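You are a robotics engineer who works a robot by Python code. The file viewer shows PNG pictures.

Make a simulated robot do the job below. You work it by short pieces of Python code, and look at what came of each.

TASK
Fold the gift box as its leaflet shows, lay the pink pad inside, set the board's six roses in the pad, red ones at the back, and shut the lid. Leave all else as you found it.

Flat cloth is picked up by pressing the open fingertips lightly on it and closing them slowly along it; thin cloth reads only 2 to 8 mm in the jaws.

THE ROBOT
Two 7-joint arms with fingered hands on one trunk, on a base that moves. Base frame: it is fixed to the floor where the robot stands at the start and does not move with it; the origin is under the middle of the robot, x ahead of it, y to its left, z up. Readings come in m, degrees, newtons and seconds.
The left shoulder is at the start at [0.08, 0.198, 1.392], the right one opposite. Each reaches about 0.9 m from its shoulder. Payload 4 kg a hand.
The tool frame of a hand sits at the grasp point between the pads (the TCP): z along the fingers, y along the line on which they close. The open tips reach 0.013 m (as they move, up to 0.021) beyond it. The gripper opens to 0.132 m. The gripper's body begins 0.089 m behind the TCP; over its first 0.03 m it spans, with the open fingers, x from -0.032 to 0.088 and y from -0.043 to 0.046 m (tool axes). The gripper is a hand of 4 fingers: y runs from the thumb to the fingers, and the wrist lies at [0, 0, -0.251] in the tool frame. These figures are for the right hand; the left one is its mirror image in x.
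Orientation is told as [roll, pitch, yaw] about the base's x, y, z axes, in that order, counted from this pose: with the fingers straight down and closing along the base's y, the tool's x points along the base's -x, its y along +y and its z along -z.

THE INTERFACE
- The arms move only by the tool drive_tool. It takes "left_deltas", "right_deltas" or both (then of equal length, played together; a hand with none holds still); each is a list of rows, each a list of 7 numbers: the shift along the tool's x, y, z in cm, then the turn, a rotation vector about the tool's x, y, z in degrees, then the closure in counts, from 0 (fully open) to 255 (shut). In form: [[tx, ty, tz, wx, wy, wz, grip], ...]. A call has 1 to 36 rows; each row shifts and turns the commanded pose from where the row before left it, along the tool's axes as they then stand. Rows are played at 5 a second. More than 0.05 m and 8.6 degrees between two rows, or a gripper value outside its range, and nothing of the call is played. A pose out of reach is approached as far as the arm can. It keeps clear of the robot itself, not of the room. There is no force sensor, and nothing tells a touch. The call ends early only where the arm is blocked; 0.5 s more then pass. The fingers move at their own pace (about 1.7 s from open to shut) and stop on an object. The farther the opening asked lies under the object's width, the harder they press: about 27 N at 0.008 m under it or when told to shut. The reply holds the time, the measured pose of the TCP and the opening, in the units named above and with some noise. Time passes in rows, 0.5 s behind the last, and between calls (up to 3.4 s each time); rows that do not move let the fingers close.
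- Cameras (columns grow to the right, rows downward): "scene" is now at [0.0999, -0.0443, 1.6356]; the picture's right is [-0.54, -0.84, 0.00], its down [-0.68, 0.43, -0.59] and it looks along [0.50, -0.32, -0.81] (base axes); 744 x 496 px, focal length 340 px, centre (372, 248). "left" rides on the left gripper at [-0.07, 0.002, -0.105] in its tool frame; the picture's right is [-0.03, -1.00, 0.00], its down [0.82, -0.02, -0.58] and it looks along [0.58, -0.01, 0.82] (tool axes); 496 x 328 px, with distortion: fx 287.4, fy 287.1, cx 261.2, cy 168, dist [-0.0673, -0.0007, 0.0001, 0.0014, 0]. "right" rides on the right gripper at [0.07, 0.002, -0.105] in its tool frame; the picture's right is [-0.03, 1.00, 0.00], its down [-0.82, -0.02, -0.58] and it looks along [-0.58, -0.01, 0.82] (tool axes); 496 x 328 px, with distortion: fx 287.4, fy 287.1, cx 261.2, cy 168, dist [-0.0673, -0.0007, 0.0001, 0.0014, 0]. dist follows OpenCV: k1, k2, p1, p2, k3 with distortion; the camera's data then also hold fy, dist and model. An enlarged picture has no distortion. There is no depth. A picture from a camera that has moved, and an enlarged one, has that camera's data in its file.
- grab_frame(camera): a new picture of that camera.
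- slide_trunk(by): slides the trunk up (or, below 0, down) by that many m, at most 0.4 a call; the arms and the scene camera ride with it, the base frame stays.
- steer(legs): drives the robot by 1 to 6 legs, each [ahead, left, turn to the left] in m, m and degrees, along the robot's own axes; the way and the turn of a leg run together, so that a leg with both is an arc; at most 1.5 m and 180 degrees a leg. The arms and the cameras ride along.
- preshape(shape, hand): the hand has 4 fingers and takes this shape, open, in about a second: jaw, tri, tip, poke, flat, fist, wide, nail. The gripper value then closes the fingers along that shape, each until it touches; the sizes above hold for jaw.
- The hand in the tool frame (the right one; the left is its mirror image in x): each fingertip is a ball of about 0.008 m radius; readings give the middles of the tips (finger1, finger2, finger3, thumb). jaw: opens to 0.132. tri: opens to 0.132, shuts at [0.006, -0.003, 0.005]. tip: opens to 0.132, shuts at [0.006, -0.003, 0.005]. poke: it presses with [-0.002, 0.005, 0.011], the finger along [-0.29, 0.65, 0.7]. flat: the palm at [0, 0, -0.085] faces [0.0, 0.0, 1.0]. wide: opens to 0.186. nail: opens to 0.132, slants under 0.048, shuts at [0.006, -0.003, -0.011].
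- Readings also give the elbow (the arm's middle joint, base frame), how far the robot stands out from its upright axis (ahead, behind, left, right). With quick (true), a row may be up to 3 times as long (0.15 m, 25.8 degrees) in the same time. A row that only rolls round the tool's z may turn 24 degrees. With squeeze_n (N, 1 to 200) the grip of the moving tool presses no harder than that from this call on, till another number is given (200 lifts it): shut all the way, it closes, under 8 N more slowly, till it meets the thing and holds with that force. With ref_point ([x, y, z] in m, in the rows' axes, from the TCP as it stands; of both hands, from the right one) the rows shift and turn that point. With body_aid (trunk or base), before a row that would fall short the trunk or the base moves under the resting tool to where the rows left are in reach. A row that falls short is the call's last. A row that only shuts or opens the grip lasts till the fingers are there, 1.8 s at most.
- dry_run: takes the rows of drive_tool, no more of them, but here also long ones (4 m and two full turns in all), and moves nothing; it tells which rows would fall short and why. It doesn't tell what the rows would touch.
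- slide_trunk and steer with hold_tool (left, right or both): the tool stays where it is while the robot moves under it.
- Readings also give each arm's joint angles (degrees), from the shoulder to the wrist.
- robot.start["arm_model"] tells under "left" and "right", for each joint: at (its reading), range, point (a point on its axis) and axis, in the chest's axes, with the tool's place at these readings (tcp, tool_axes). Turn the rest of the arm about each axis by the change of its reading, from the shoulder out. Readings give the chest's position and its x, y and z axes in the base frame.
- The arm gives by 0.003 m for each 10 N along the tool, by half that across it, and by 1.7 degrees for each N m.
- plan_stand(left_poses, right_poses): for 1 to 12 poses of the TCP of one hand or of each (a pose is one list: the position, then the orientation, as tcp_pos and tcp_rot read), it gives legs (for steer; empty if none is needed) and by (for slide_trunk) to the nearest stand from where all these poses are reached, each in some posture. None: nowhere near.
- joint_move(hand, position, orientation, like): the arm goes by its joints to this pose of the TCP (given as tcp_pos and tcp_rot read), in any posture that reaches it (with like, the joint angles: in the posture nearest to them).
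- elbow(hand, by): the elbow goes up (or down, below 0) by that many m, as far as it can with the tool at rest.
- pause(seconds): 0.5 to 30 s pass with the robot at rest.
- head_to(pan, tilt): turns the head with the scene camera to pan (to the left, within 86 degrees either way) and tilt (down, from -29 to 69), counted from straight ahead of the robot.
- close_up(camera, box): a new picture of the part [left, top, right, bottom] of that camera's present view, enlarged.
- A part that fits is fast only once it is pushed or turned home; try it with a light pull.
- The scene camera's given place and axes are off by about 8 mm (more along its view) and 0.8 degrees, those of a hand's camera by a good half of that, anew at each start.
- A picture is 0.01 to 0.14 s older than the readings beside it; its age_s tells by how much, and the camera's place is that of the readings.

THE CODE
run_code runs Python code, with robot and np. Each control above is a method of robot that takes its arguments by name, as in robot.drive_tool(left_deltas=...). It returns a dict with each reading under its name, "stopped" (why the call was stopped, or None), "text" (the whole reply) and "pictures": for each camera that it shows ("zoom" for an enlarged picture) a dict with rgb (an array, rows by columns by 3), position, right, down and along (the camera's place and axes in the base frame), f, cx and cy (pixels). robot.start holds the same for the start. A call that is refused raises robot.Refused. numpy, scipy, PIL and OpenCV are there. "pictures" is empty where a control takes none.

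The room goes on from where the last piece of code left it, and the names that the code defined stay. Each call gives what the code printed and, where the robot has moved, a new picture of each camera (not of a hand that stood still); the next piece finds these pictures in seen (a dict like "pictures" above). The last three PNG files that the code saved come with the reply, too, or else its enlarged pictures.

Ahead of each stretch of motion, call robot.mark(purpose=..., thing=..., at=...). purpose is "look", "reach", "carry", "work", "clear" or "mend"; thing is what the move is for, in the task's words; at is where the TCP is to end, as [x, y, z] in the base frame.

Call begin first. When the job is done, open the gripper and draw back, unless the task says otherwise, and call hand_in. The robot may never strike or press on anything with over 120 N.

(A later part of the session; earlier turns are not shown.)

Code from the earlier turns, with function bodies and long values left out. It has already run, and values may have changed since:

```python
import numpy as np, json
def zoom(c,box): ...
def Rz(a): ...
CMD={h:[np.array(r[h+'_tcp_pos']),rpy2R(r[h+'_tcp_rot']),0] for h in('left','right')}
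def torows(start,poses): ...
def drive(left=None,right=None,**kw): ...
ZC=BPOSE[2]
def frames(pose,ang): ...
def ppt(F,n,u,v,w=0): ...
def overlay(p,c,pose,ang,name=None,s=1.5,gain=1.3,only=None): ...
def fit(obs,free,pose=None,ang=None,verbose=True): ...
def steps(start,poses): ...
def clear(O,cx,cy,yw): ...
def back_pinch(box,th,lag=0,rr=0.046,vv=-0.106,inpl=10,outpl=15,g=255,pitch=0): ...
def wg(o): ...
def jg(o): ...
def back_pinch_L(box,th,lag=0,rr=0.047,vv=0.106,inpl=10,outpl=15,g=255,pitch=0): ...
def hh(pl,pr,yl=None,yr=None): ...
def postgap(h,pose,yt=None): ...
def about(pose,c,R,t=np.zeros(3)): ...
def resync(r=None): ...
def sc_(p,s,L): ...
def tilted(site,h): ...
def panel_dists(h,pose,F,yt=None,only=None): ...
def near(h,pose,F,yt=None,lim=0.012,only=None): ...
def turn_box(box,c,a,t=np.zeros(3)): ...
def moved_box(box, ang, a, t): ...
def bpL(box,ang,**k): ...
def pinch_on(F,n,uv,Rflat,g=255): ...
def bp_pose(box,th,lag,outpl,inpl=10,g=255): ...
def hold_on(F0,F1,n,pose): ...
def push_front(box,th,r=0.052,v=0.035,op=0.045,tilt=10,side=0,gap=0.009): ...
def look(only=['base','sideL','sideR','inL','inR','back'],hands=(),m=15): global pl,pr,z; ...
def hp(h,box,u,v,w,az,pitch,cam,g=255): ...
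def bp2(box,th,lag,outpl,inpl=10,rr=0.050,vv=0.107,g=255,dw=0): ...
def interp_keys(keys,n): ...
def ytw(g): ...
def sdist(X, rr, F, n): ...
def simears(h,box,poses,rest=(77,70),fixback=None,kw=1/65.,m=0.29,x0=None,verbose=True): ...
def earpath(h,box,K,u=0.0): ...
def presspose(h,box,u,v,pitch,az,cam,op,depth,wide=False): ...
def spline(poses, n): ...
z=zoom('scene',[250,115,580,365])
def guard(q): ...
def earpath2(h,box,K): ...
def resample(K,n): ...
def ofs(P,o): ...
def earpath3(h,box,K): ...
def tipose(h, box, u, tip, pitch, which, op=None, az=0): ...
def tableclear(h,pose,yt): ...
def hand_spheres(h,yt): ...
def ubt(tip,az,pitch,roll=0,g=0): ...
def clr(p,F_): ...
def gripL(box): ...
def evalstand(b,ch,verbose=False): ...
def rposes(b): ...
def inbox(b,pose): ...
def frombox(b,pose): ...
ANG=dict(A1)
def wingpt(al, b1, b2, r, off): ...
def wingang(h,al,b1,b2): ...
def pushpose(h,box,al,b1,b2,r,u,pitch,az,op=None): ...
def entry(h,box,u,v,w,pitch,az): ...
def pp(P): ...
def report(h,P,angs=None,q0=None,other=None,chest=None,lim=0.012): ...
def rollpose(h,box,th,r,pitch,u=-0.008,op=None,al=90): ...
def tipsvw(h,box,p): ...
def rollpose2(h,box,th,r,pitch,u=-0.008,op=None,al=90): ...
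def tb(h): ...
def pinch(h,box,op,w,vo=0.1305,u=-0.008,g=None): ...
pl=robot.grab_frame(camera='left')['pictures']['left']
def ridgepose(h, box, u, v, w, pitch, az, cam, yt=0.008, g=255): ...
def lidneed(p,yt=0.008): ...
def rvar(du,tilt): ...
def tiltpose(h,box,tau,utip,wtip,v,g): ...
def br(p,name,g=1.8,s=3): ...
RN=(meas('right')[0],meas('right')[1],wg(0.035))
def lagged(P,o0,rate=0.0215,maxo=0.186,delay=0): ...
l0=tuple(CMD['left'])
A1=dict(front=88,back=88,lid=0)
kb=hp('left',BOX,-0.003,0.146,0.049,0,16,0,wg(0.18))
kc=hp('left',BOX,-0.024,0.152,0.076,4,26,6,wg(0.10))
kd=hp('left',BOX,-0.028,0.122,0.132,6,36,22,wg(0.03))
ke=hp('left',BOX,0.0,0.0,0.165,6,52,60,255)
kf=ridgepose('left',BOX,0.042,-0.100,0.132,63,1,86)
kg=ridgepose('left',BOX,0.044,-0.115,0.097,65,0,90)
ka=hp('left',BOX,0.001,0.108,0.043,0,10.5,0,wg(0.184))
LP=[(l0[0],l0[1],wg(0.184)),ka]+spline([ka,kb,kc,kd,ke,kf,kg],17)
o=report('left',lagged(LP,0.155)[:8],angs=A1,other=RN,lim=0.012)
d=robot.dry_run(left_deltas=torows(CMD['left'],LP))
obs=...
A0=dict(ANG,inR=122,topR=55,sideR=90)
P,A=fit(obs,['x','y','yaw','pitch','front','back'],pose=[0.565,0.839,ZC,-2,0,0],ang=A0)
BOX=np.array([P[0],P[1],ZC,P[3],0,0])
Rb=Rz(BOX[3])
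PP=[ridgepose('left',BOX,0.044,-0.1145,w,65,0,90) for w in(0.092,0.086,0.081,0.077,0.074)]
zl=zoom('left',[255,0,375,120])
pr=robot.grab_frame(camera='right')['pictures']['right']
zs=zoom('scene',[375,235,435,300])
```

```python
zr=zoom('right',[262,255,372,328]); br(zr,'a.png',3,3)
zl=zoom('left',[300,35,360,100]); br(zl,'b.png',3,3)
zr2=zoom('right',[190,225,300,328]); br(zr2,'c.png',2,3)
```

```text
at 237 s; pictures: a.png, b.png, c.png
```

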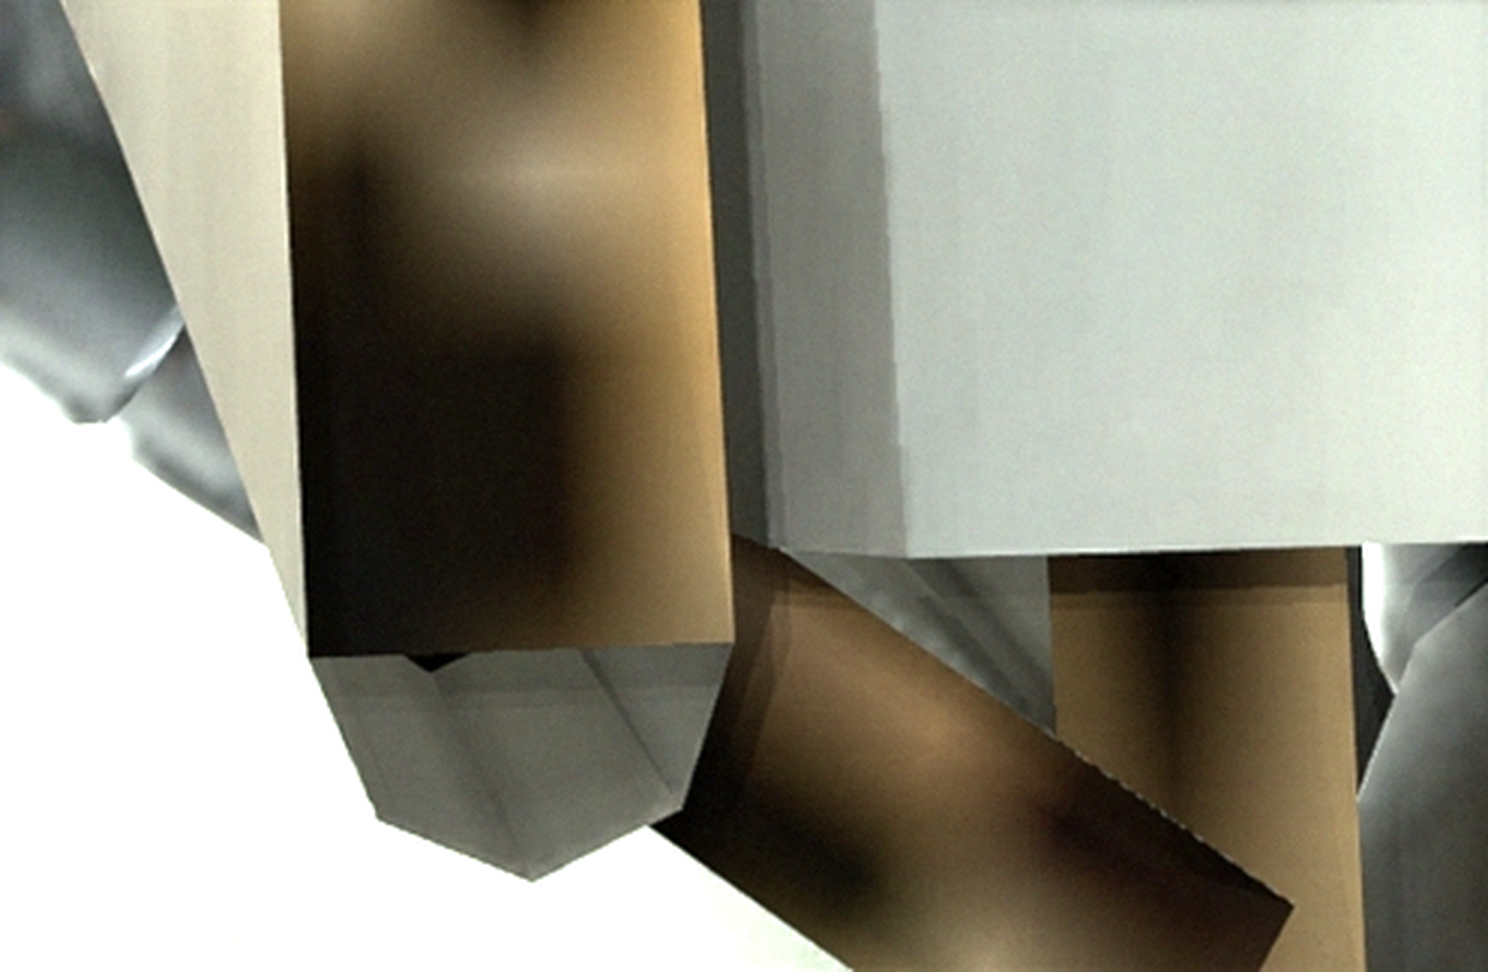

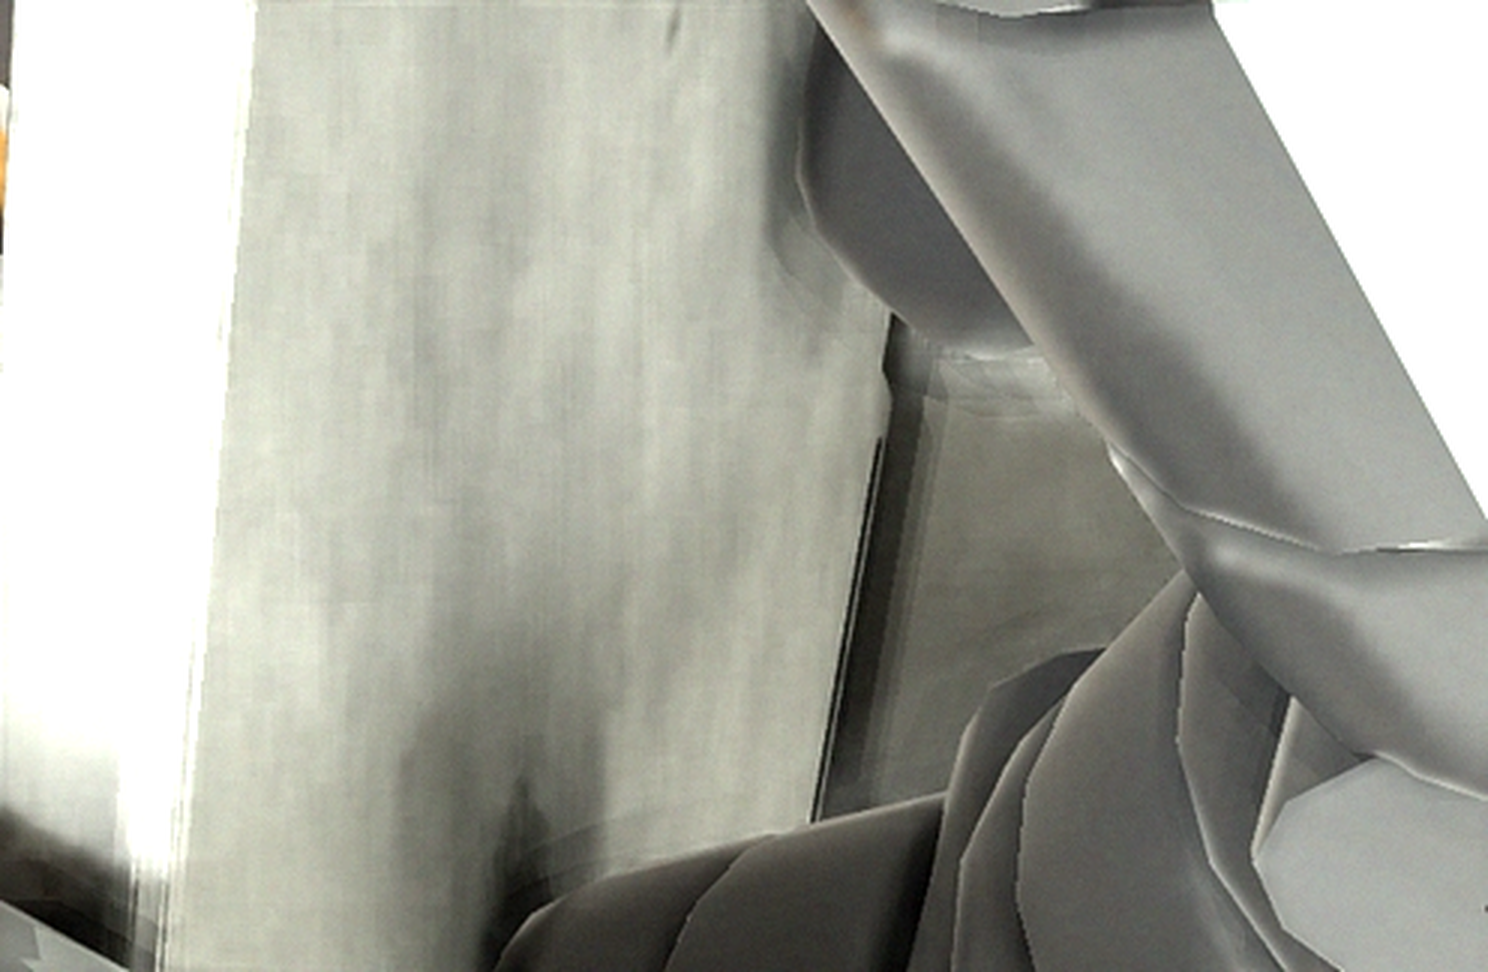

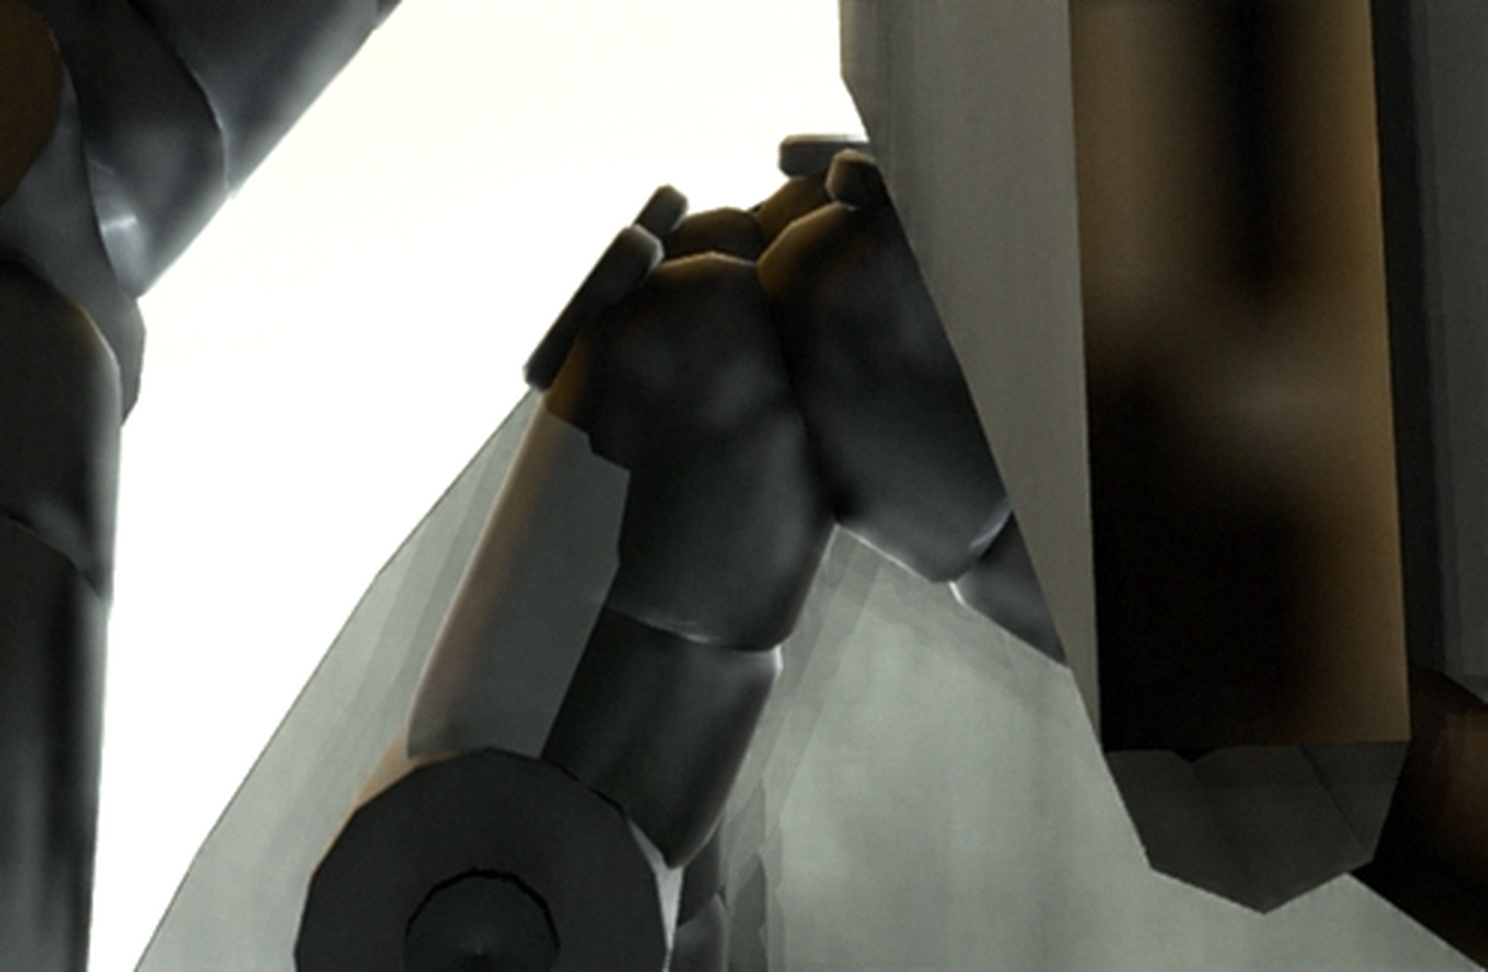

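```python
c0=tuple(CMD['right'])
PP=[ridgepose('left',BOX,0.044,v,w,65,0,90) for v,w in((-0.113,0.072),(-0.1115,0.070),(-0.1115,0.069),(-0.1115,0.069))]
ro=(c0[0]+Rb@np.array([0,0.004,0]),c0[1],wg(0.042))
r=drive(left=PP,right=[ro]*4,squeeze_n=200); print(tb('right')); print(tb('left'))
pr=robot.grab_frame(camera='right')['pictures']['right']; br(pr,'b.png',1.7,2); zr=zoom('right',[222,228,372,328]); br(zr,'a.png',2.5,2); pl=robot.grab_frame(camera='left')['pictures']['left']; br(pl,'c.png',1.7,2)
```

```text
t 239.2 stopped: None base [0.1339, 0.8006, 0.2] chest z 1.294
  left [0.6094 0.7184 0.8496] [25.4, 0.6, 177.9] open 0.0 | err mm [ 1.9 -2.4 10.8] deg 0.7 q [-23.8, 6.6, 24.9, 79.1, 66.7, -123.6, -19.6]
  right [0.5865 0.7208 0.7988] [0.3, -43.2, 0.5] open 0.0464 | err mm [ 1.  -0.3 -0.6] deg 0.3 q [-28.9, -33.1, 26.2, 103.7, -3.2, -69.8, -36.9]
[[ 0.011  -0.0783  0.0214]
 [ 0.0387 -0.0872  0.0459]
 [ 0.0406 -0.1461  0.0454]
 [ 0.0143 -0.1469  0.0209]]
[[ 0.0283 -0.1257  0.085 ]
 [ 0.0636 -0.1264  0.0854]
 [ 0.0642 -0.1194  0.0824]
 [ 0.0284 -0.1178  0.0837]]
at 239 s; pictures: scene, right, left, b.png, a.png, c.png
```

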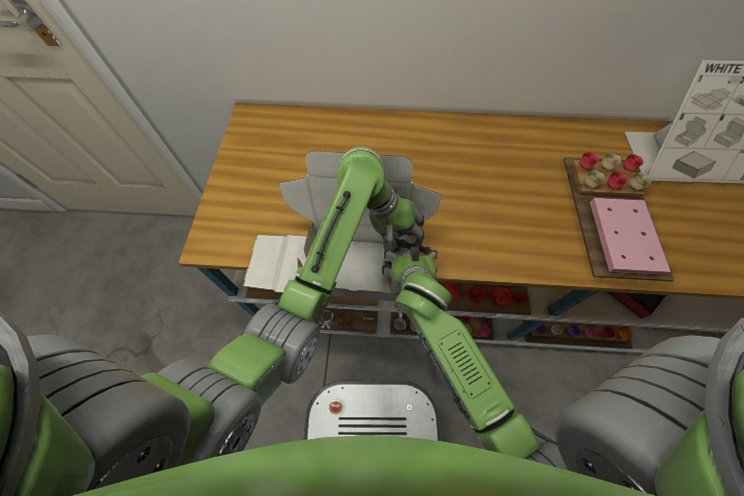

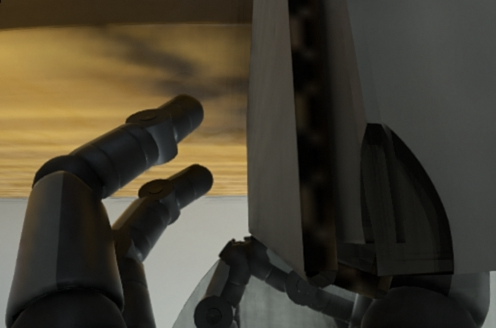

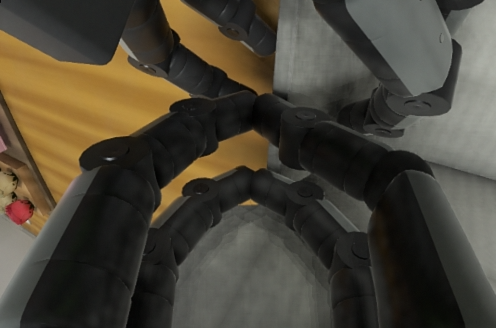

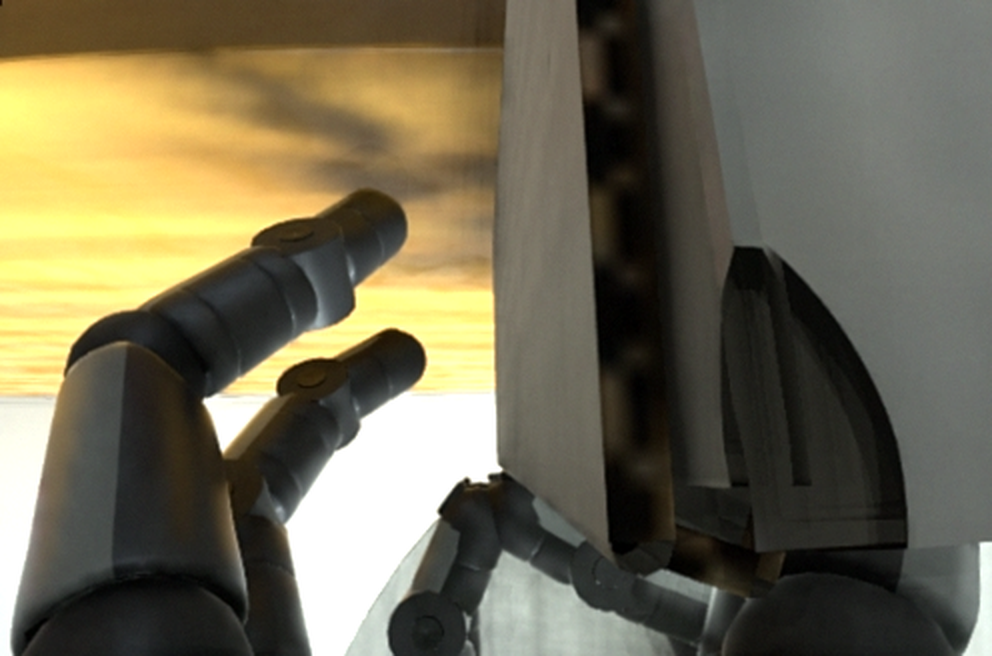

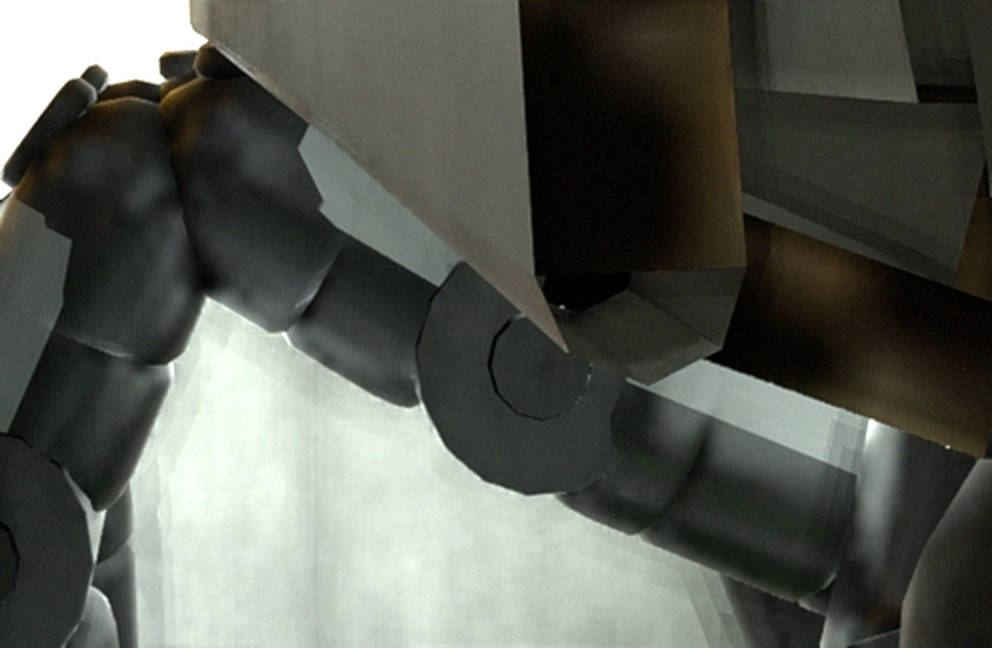

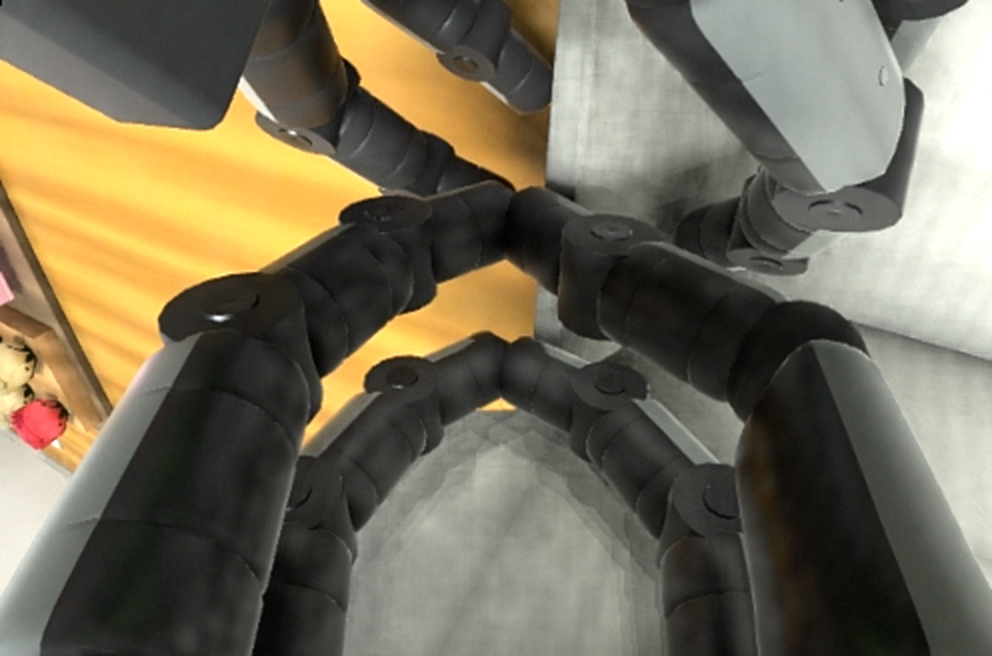

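```python
c0=tuple(CMD['right'])
PH=[(c0[0]+Rb@np.array([0,-dv,-dw]),c0[1],c0[2]) for dv,dw in[(0.005,0),(0.010,0.001),(0.015,0.002),(0.020,0.002),(0.024,0.002)]]
r=drive(right=PH); print(tb('right')); print(tb('left'))
pr=robot.grab_frame(camera='right')['pictures']['right']; br(pr,'b.png',1.7,2); zl=zoom('left',[265,0,385,120]); br(zl,'a.png',2,2.5); zs=zoom('scene',[375,235,435,300]); br(zs,'c.png',1.3,1.5)
```

```text
t 240.7 stopped: None base [0.1339, 0.8006, 0.2] chest z 1.294
  left [0.6101 0.7171 0.8495] [25.6, 0.7, 178.1] open 0.0 | err mm [ 2.6 -3.7 10.7] deg 0.9 q [-23.9, 6.7, 24.7, 79.1, 66.5, -123.2, -19.7]
  right [0.5859 0.6994 0.7988] [0.5, -43.1, 0.2] open 0.0482 | err mm [1.2 2.3 1.4] deg 0.4 q [-24.1, -34.9, 25.9, 105.1, -0.9, -66.8, -42.8]
[[ 0.0125 -0.0978  0.0209]
 [ 0.0385 -0.1034  0.0448]
 [ 0.0407 -0.1676  0.0453]
 [ 0.0143 -0.1683  0.0208]]
[[ 0.029  -0.1284  0.0853]
 [ 0.0644 -0.1276  0.0854]
 [ 0.0649 -0.1207  0.0823]
 [ 0.0291 -0.1191  0.0835]]
at 241 s; pictures: scene, right, b.png, a.png, c.png
```

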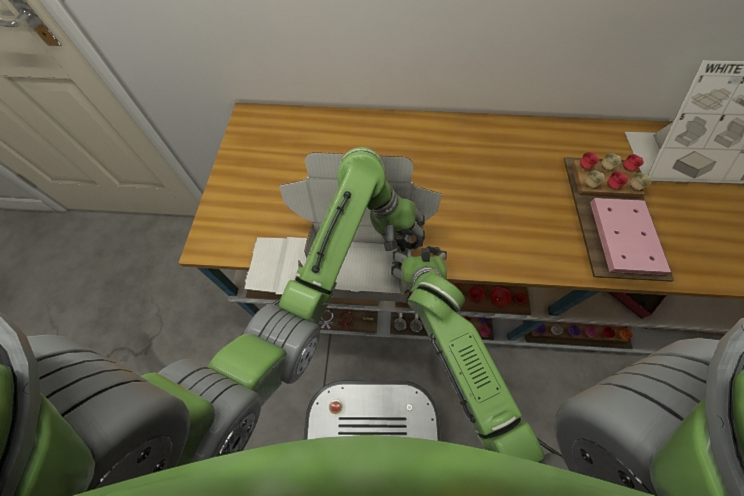

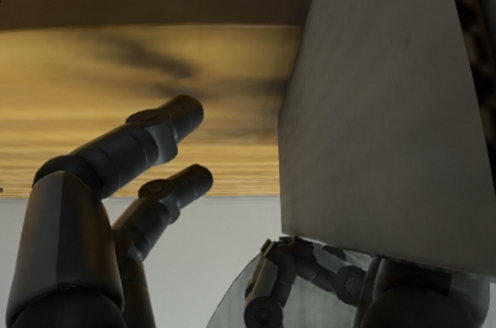

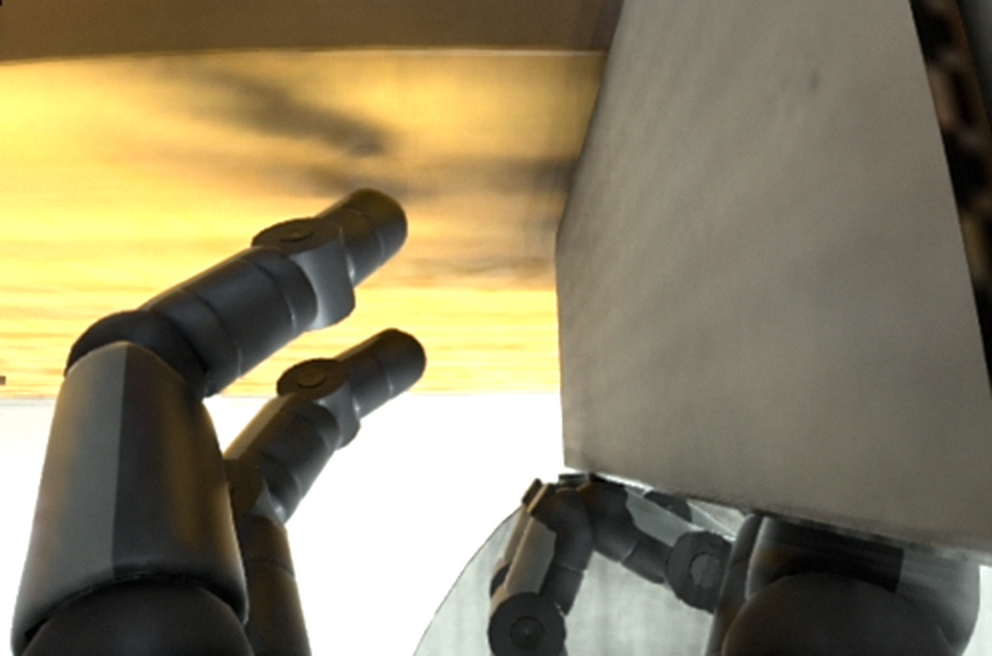

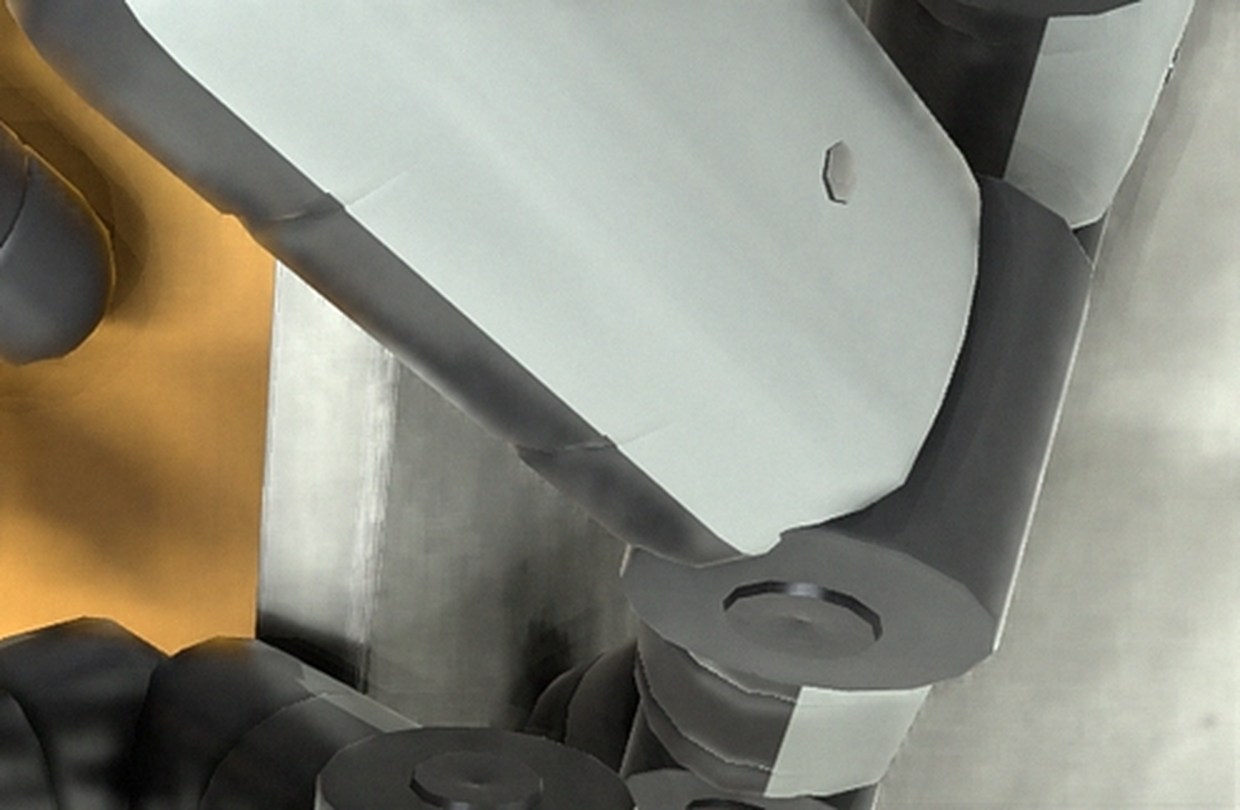

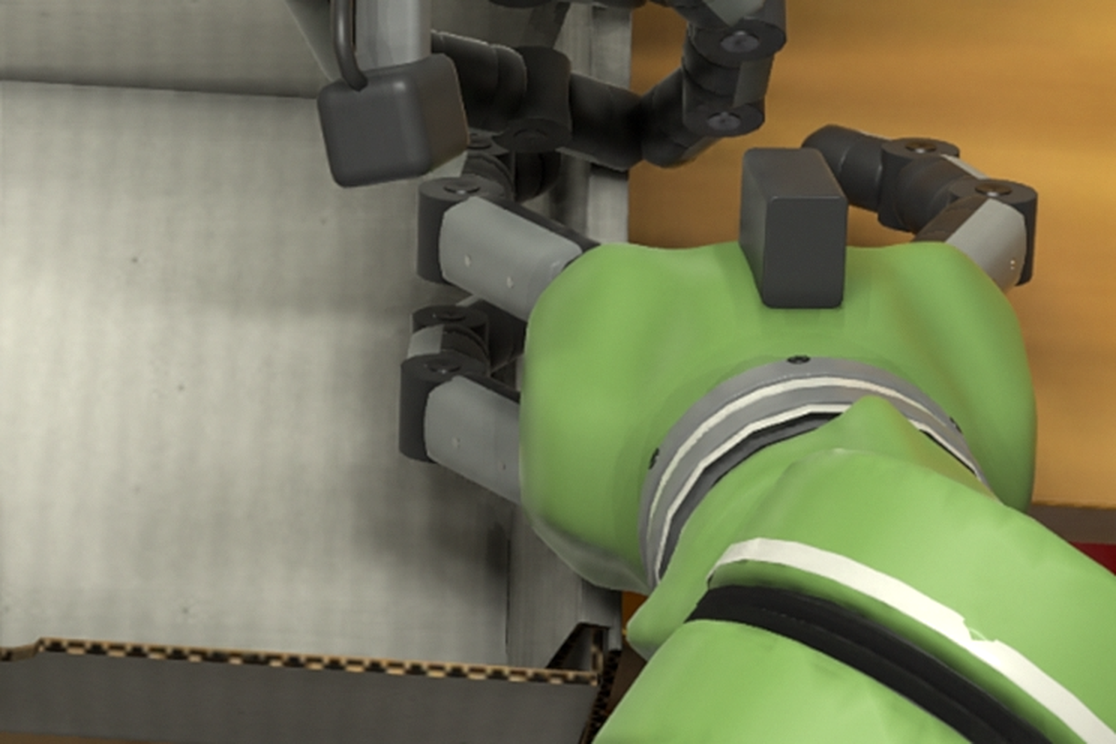

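```python
c0=tuple(CMD['right'])
PH=[(c0[0]+Rb@np.array([0,-dv,0]),c0[1],c0[2]) for dv in[0.003,0.006,0.009]]
r=drive(right=PH); print(tb('right')); print(tb('left'))
zs=zoom('scene',[390,262,435,305]); br(zs,'c.png',1.5,1.5); pl=robot.grab_frame(camera='left')['pictures']['left']; br(pl,'a.png',1.7,2); pr=robot.grab_frame(camera='right')['pictures']['right']; br(pr,'b.png',1.7,2)
```

```text
t 241.9 stopped: None base [0.1339, 0.8006, 0.2] chest z 1.2941
  left [0.6097 0.7176 0.8494] [25.7, 0.6, 177.9] open 0.0 | err mm [ 2.2 -3.2 10.6] deg 0.9 q [-24.0, 6.8, 24.6, 79.0, 66.6, -123.0, -19.8]
  right [0.5865 0.6926 0.7969] [0.3, -43.2, 0.8] open 0.0469 | err mm [ 2.1  4.5 -0.5] deg 0.5 q [-22.1, -35.5, 25.9, 105.5, 0.5, -65.8, -45.8]
[[ 0.0114 -0.1093  0.0192]
 [ 0.039  -0.11    0.0428]
 [ 0.0417 -0.1742  0.0435]
 [ 0.0154 -0.1751  0.019 ]]
[[ 0.0285 -0.1279  0.0853]
 [ 0.064  -0.1272  0.0853]
 [ 0.0645 -0.1202  0.0822]
 [ 0.0281 -0.1189  0.0842]]
at 242 s; pictures: scene, right, c.png, a.png, b.png
```

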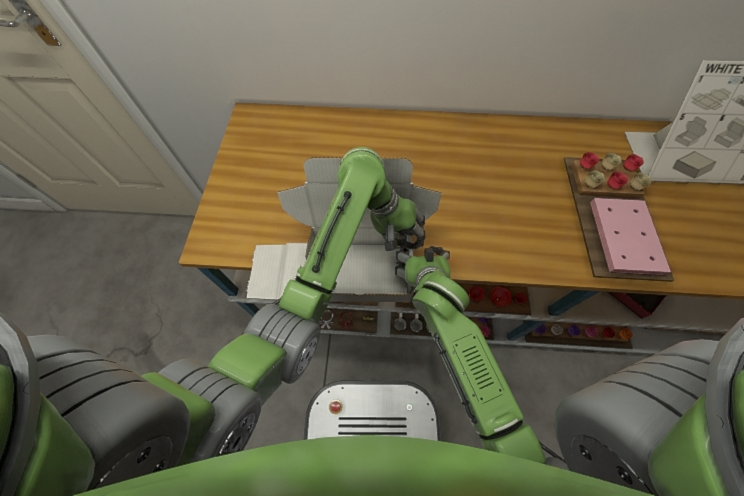

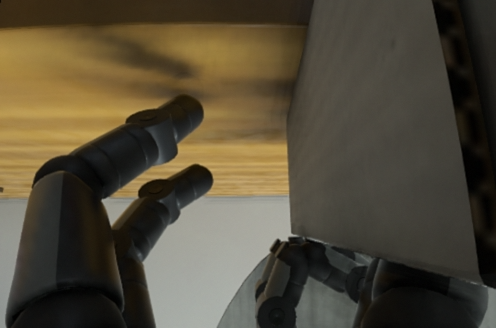

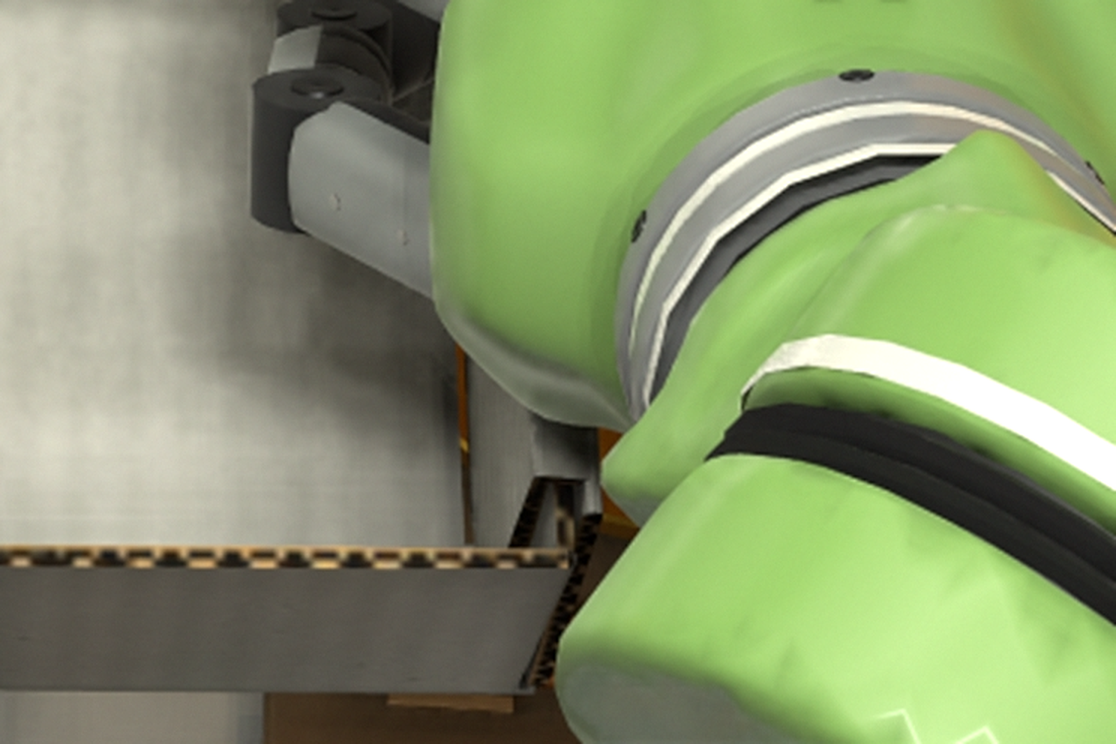

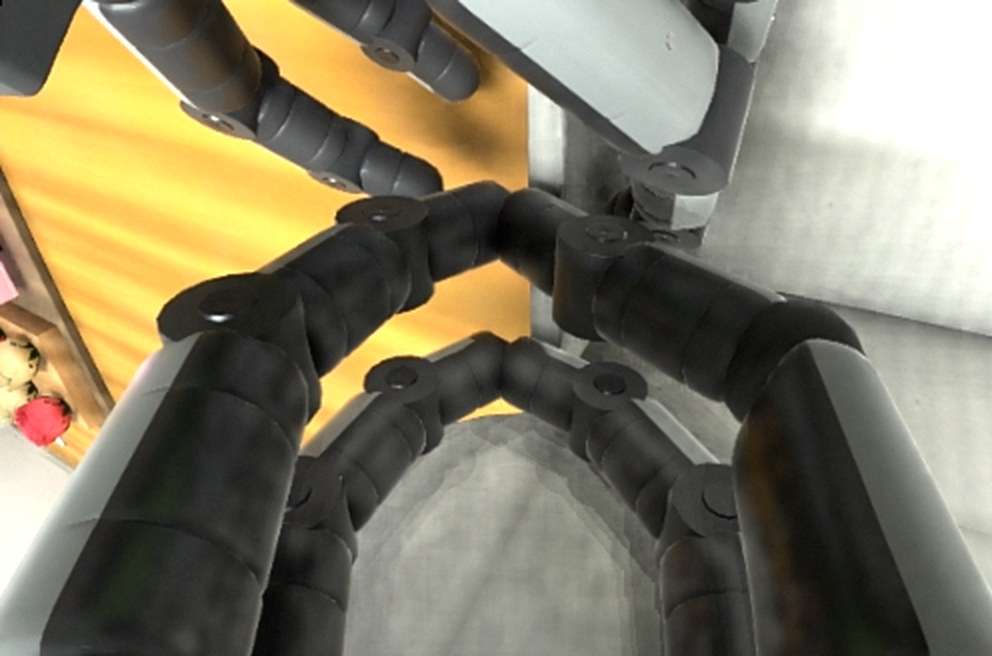

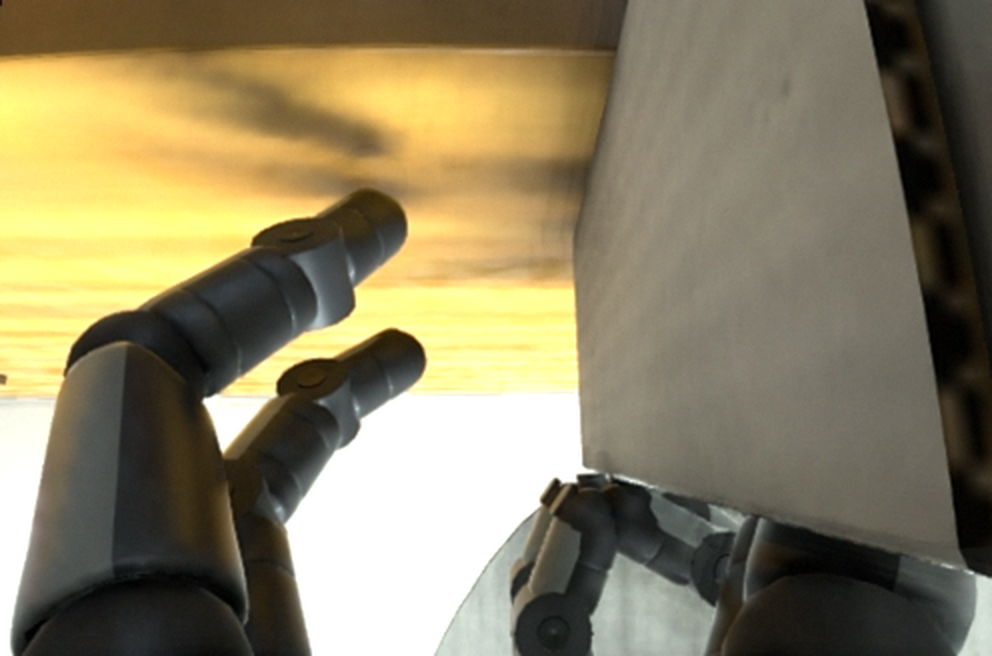

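```python
c0=tuple(CMD['right']); l0=tuple(CMD['left'])
PH=[(c0[0]+Rb@np.array([0,dv,dw]),c0[1],c0[2]) for dv,dw in[(0.008,0.001),(0.017,0.003),(0.025,0.005),(0.026,0.005),(0.026,0.005),(0.026,0.005)]]
PP=[l0,l0,l0]+[(l0[0]+Rb@np.array([du,0,dw]),l0[1],255) for du,dw in[(0,0.010),(-0.003,0.022),(-0.008,0.034)]]
robot.mark(purpose='work',thing='right inner wall of the gift box: check that it holds',at=[float(x) for x in PH[-1][0]])
r=drive(left=PP,right=PH); print(tb('right')); print(tb('left'))
pr=robot.grab_frame(camera='right')['pictures']['right']; br(pr,'b.png',1.7,2); pl=robot.grab_frame(camera='left')['pictures']['left']; br(pl,'c.png',1.5,2)
look(only=['base','sideR','back','sideL','inL'],m=10)
```

```text
t 244.4 stopped: None base [0.1339, 0.8006, 0.2] chest z 1.293
  left [0.5988 0.7193 0.8731] [25.0, 0.0, 177.9] open 0.0 | err mm [-0.7 -1.8  0.3] deg 0.2 q [-24.4, 4.1, 30.0, 80.7, 71.1, -130.4, -12.9]
  right [0.5849 0.7142 0.8017] [0.2, -42.9, 0.5] open 0.0419 | err mm [-0.4  0.1 -0.7] deg 0.2 q [-27.8, -34.3, 26.9, 104.7, -2.2, -70.0, -38.5]
[[ 0.0101 -0.0965  0.0236]
 [ 0.0369 -0.0947  0.0483]
 [ 0.0402 -0.1541  0.0475]
 [ 0.0128 -0.1536  0.0238]]
[[ 0.0176 -0.1265  0.1091]
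 [ 0.053  -0.1258  0.1087]
 [ 0.0539 -0.1179  0.1067]
 [ 0.0175 -0.1173  0.107 ]]
at 244 s; pictures: scene, right, left, b.png, c.png, a.png
```

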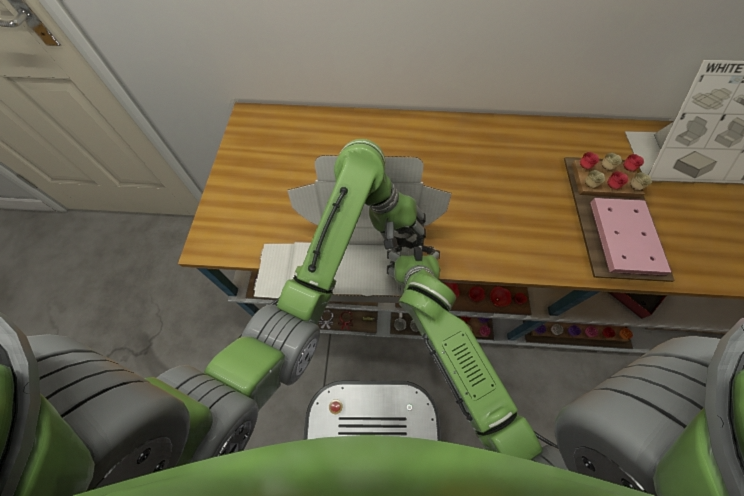

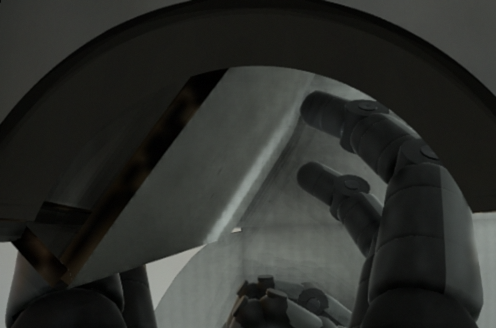

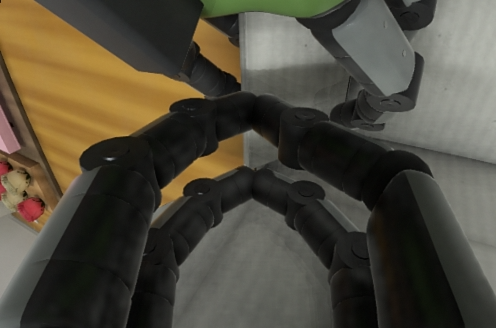

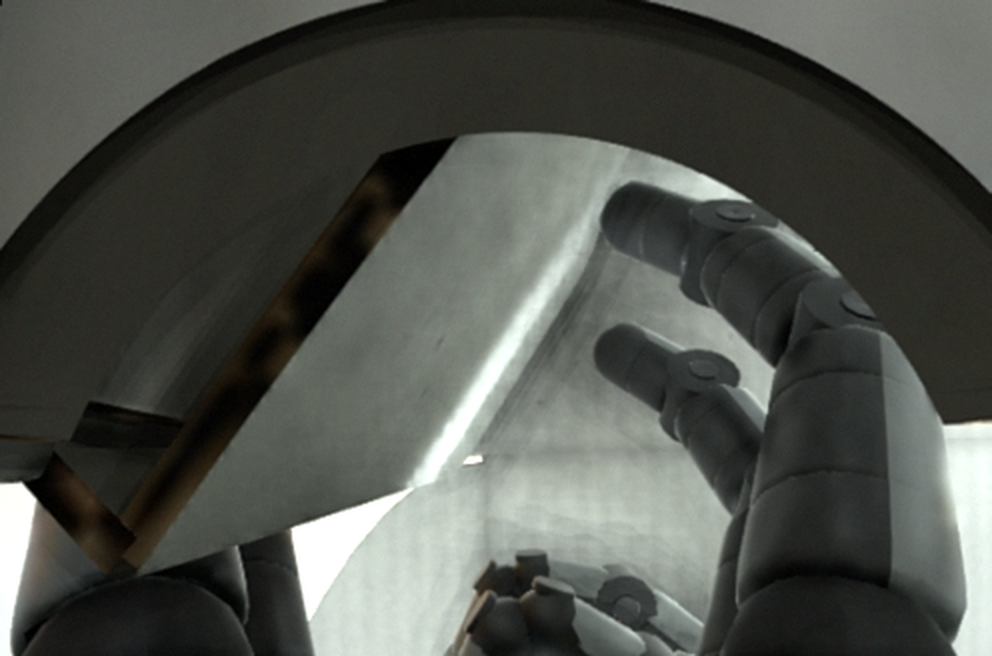

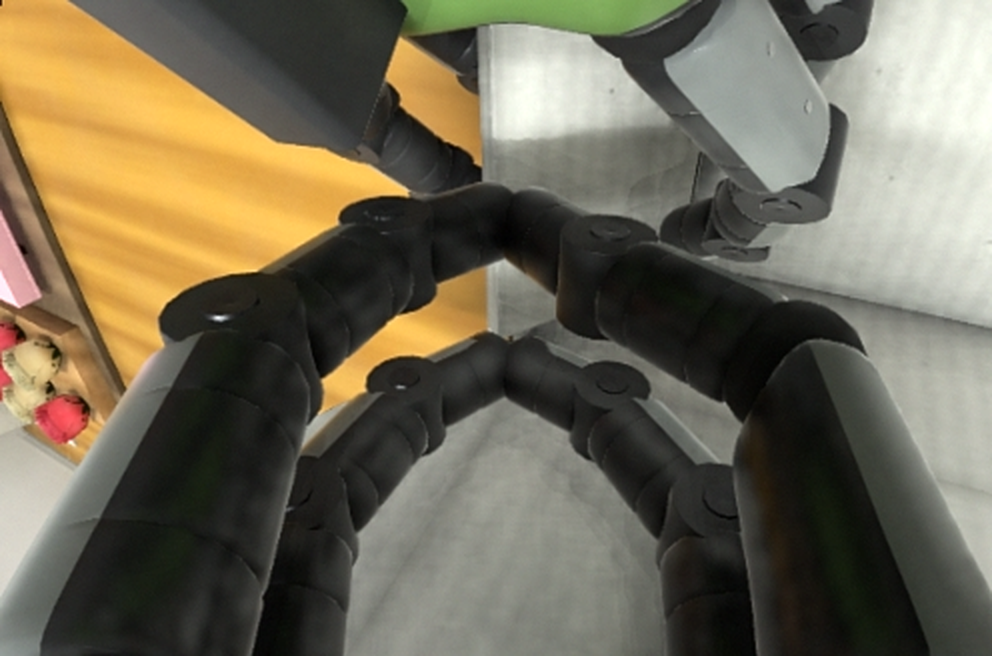

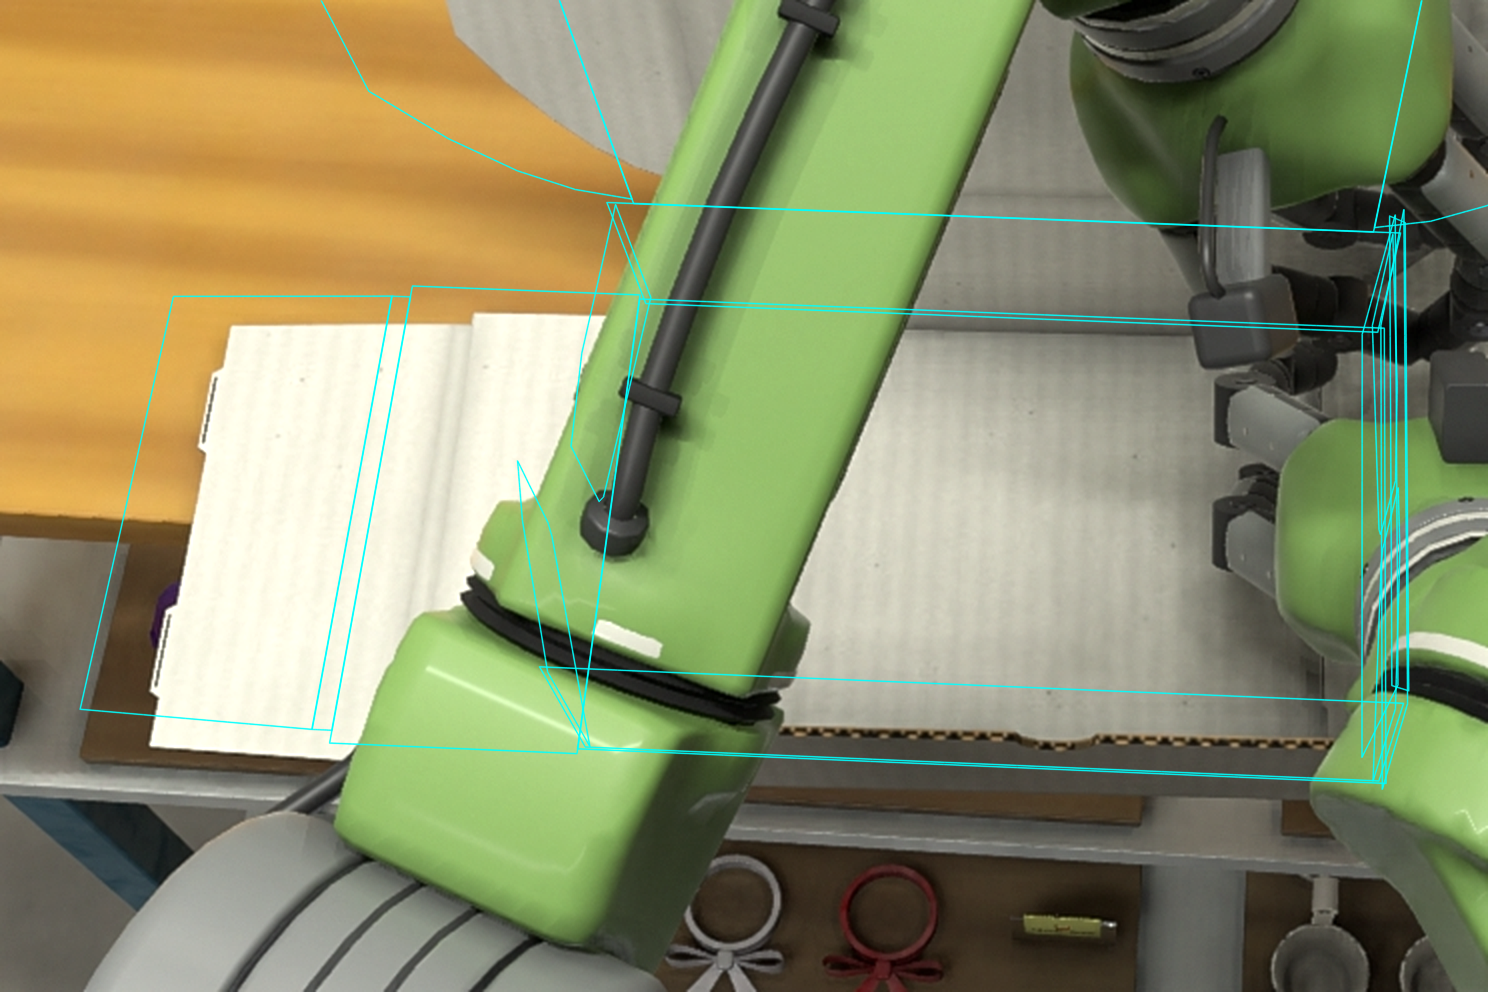

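```python
obs=sc_(z,2,[((231,326),'inL',(0.0703,0.2705)),((150,746),'inL',(-0.0703,0.2705)),((474,313),'sideL',(0.0775,0.194)),((920,329),'base',(0.075,-0.1),(0.075,0.1)),((1180,335),'base',(0.075,-0.1),(0.075,0.1)),
 ((800,731),'front',(-0.149,-0.1),(-0.149,0.1)),((1310,745),'front',(-0.149,-0.1),(-0.149,0.1)),((1000,196),'back',(0.15,-0.1),(0.15,0.1)),((454,35),'wingL',(0.215,0.173))])
obs+=[(pr,'right',(122/2,555/2),'inR',(-0.0735,-0.2)),(pr,'right',(400/2,170/2),'inR',(-0.0735,-0.2),(-0.0703,-0.2705)),(pr,'right',(412/2,484/2),'inR',(0.0735,-0.2)),(pr,'right',(38/2,468/2),'topR',(-0.0735,-0.194),(-0.0735,-0.2)),
      (pl,'left',(491/2,100/2),'inR',(-0.0735,-0.2),(0.0735,-0.2)),(pl,'left',(494/2,300/2),'inR',(-0.0735,-0.2),(0.0735,-0.2))]
P,A=fit(obs,['x','y','yaw','front','back','lid','sideR','topR','inR'],pose=[0.559,0.8165,ZC,-0.5,0,0],ang=dict(ANG,front=80,back=80,topR=47,inR=97))
BOX=np.array([P[0],P[1],ZC,P[3],0,0]); ANG.update(A); Rb=Rz(BOX[3]); print(tb('right')); print(tb('left'))
F0=frames(BOX,ANG); print('ridge',Rb.T@(ppt(F0,'inR',0.05,-0.2,-0.001)-BOX[:3]))
overlay(z,'scene',P,A,'a.png',2); overlay(pl,'left',P,A,'b.png',2,gain=1.4,only=['sideR','topR','inR','back','lid'])
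```

```text
{'x': np.float64(561.9), 'y': np.float64(817.4), 'yaw': np.float64(-1.1), 'front': np.float64(82.0), 'back': np.float64(85.3), 'lid': np.float64(-4.1), 'sideR': np.float64(83.1), 'topR': np.float64(68.3), 'inR': np.float64(78.9)} res mm [ 0.7 -0.2  0.8 -1.  -0.1 -0.8  0.2  0.4 -0.1  0.1  0.  -0.2 -0.1  3.4  0.7  0.  -8.9  1.3 -3.5 -2.5 -2. ]
[[ 0.0138 -0.0751  0.0236]
 [ 0.0406 -0.0737  0.0483]
 [ 0.043  -0.1331  0.0475]
 [ 0.0157 -0.1322  0.0238]]
[[ 0.0208 -0.1052  0.1091]
 [ 0.0563 -0.105   0.1087]
 [ 0.0573 -0.0972  0.1067]
 [ 0.0209 -0.096   0.107 ]]
ridge [ 0.05   -0.1236  0.0753]
at 244 s; pictures: a.png, b.png
```

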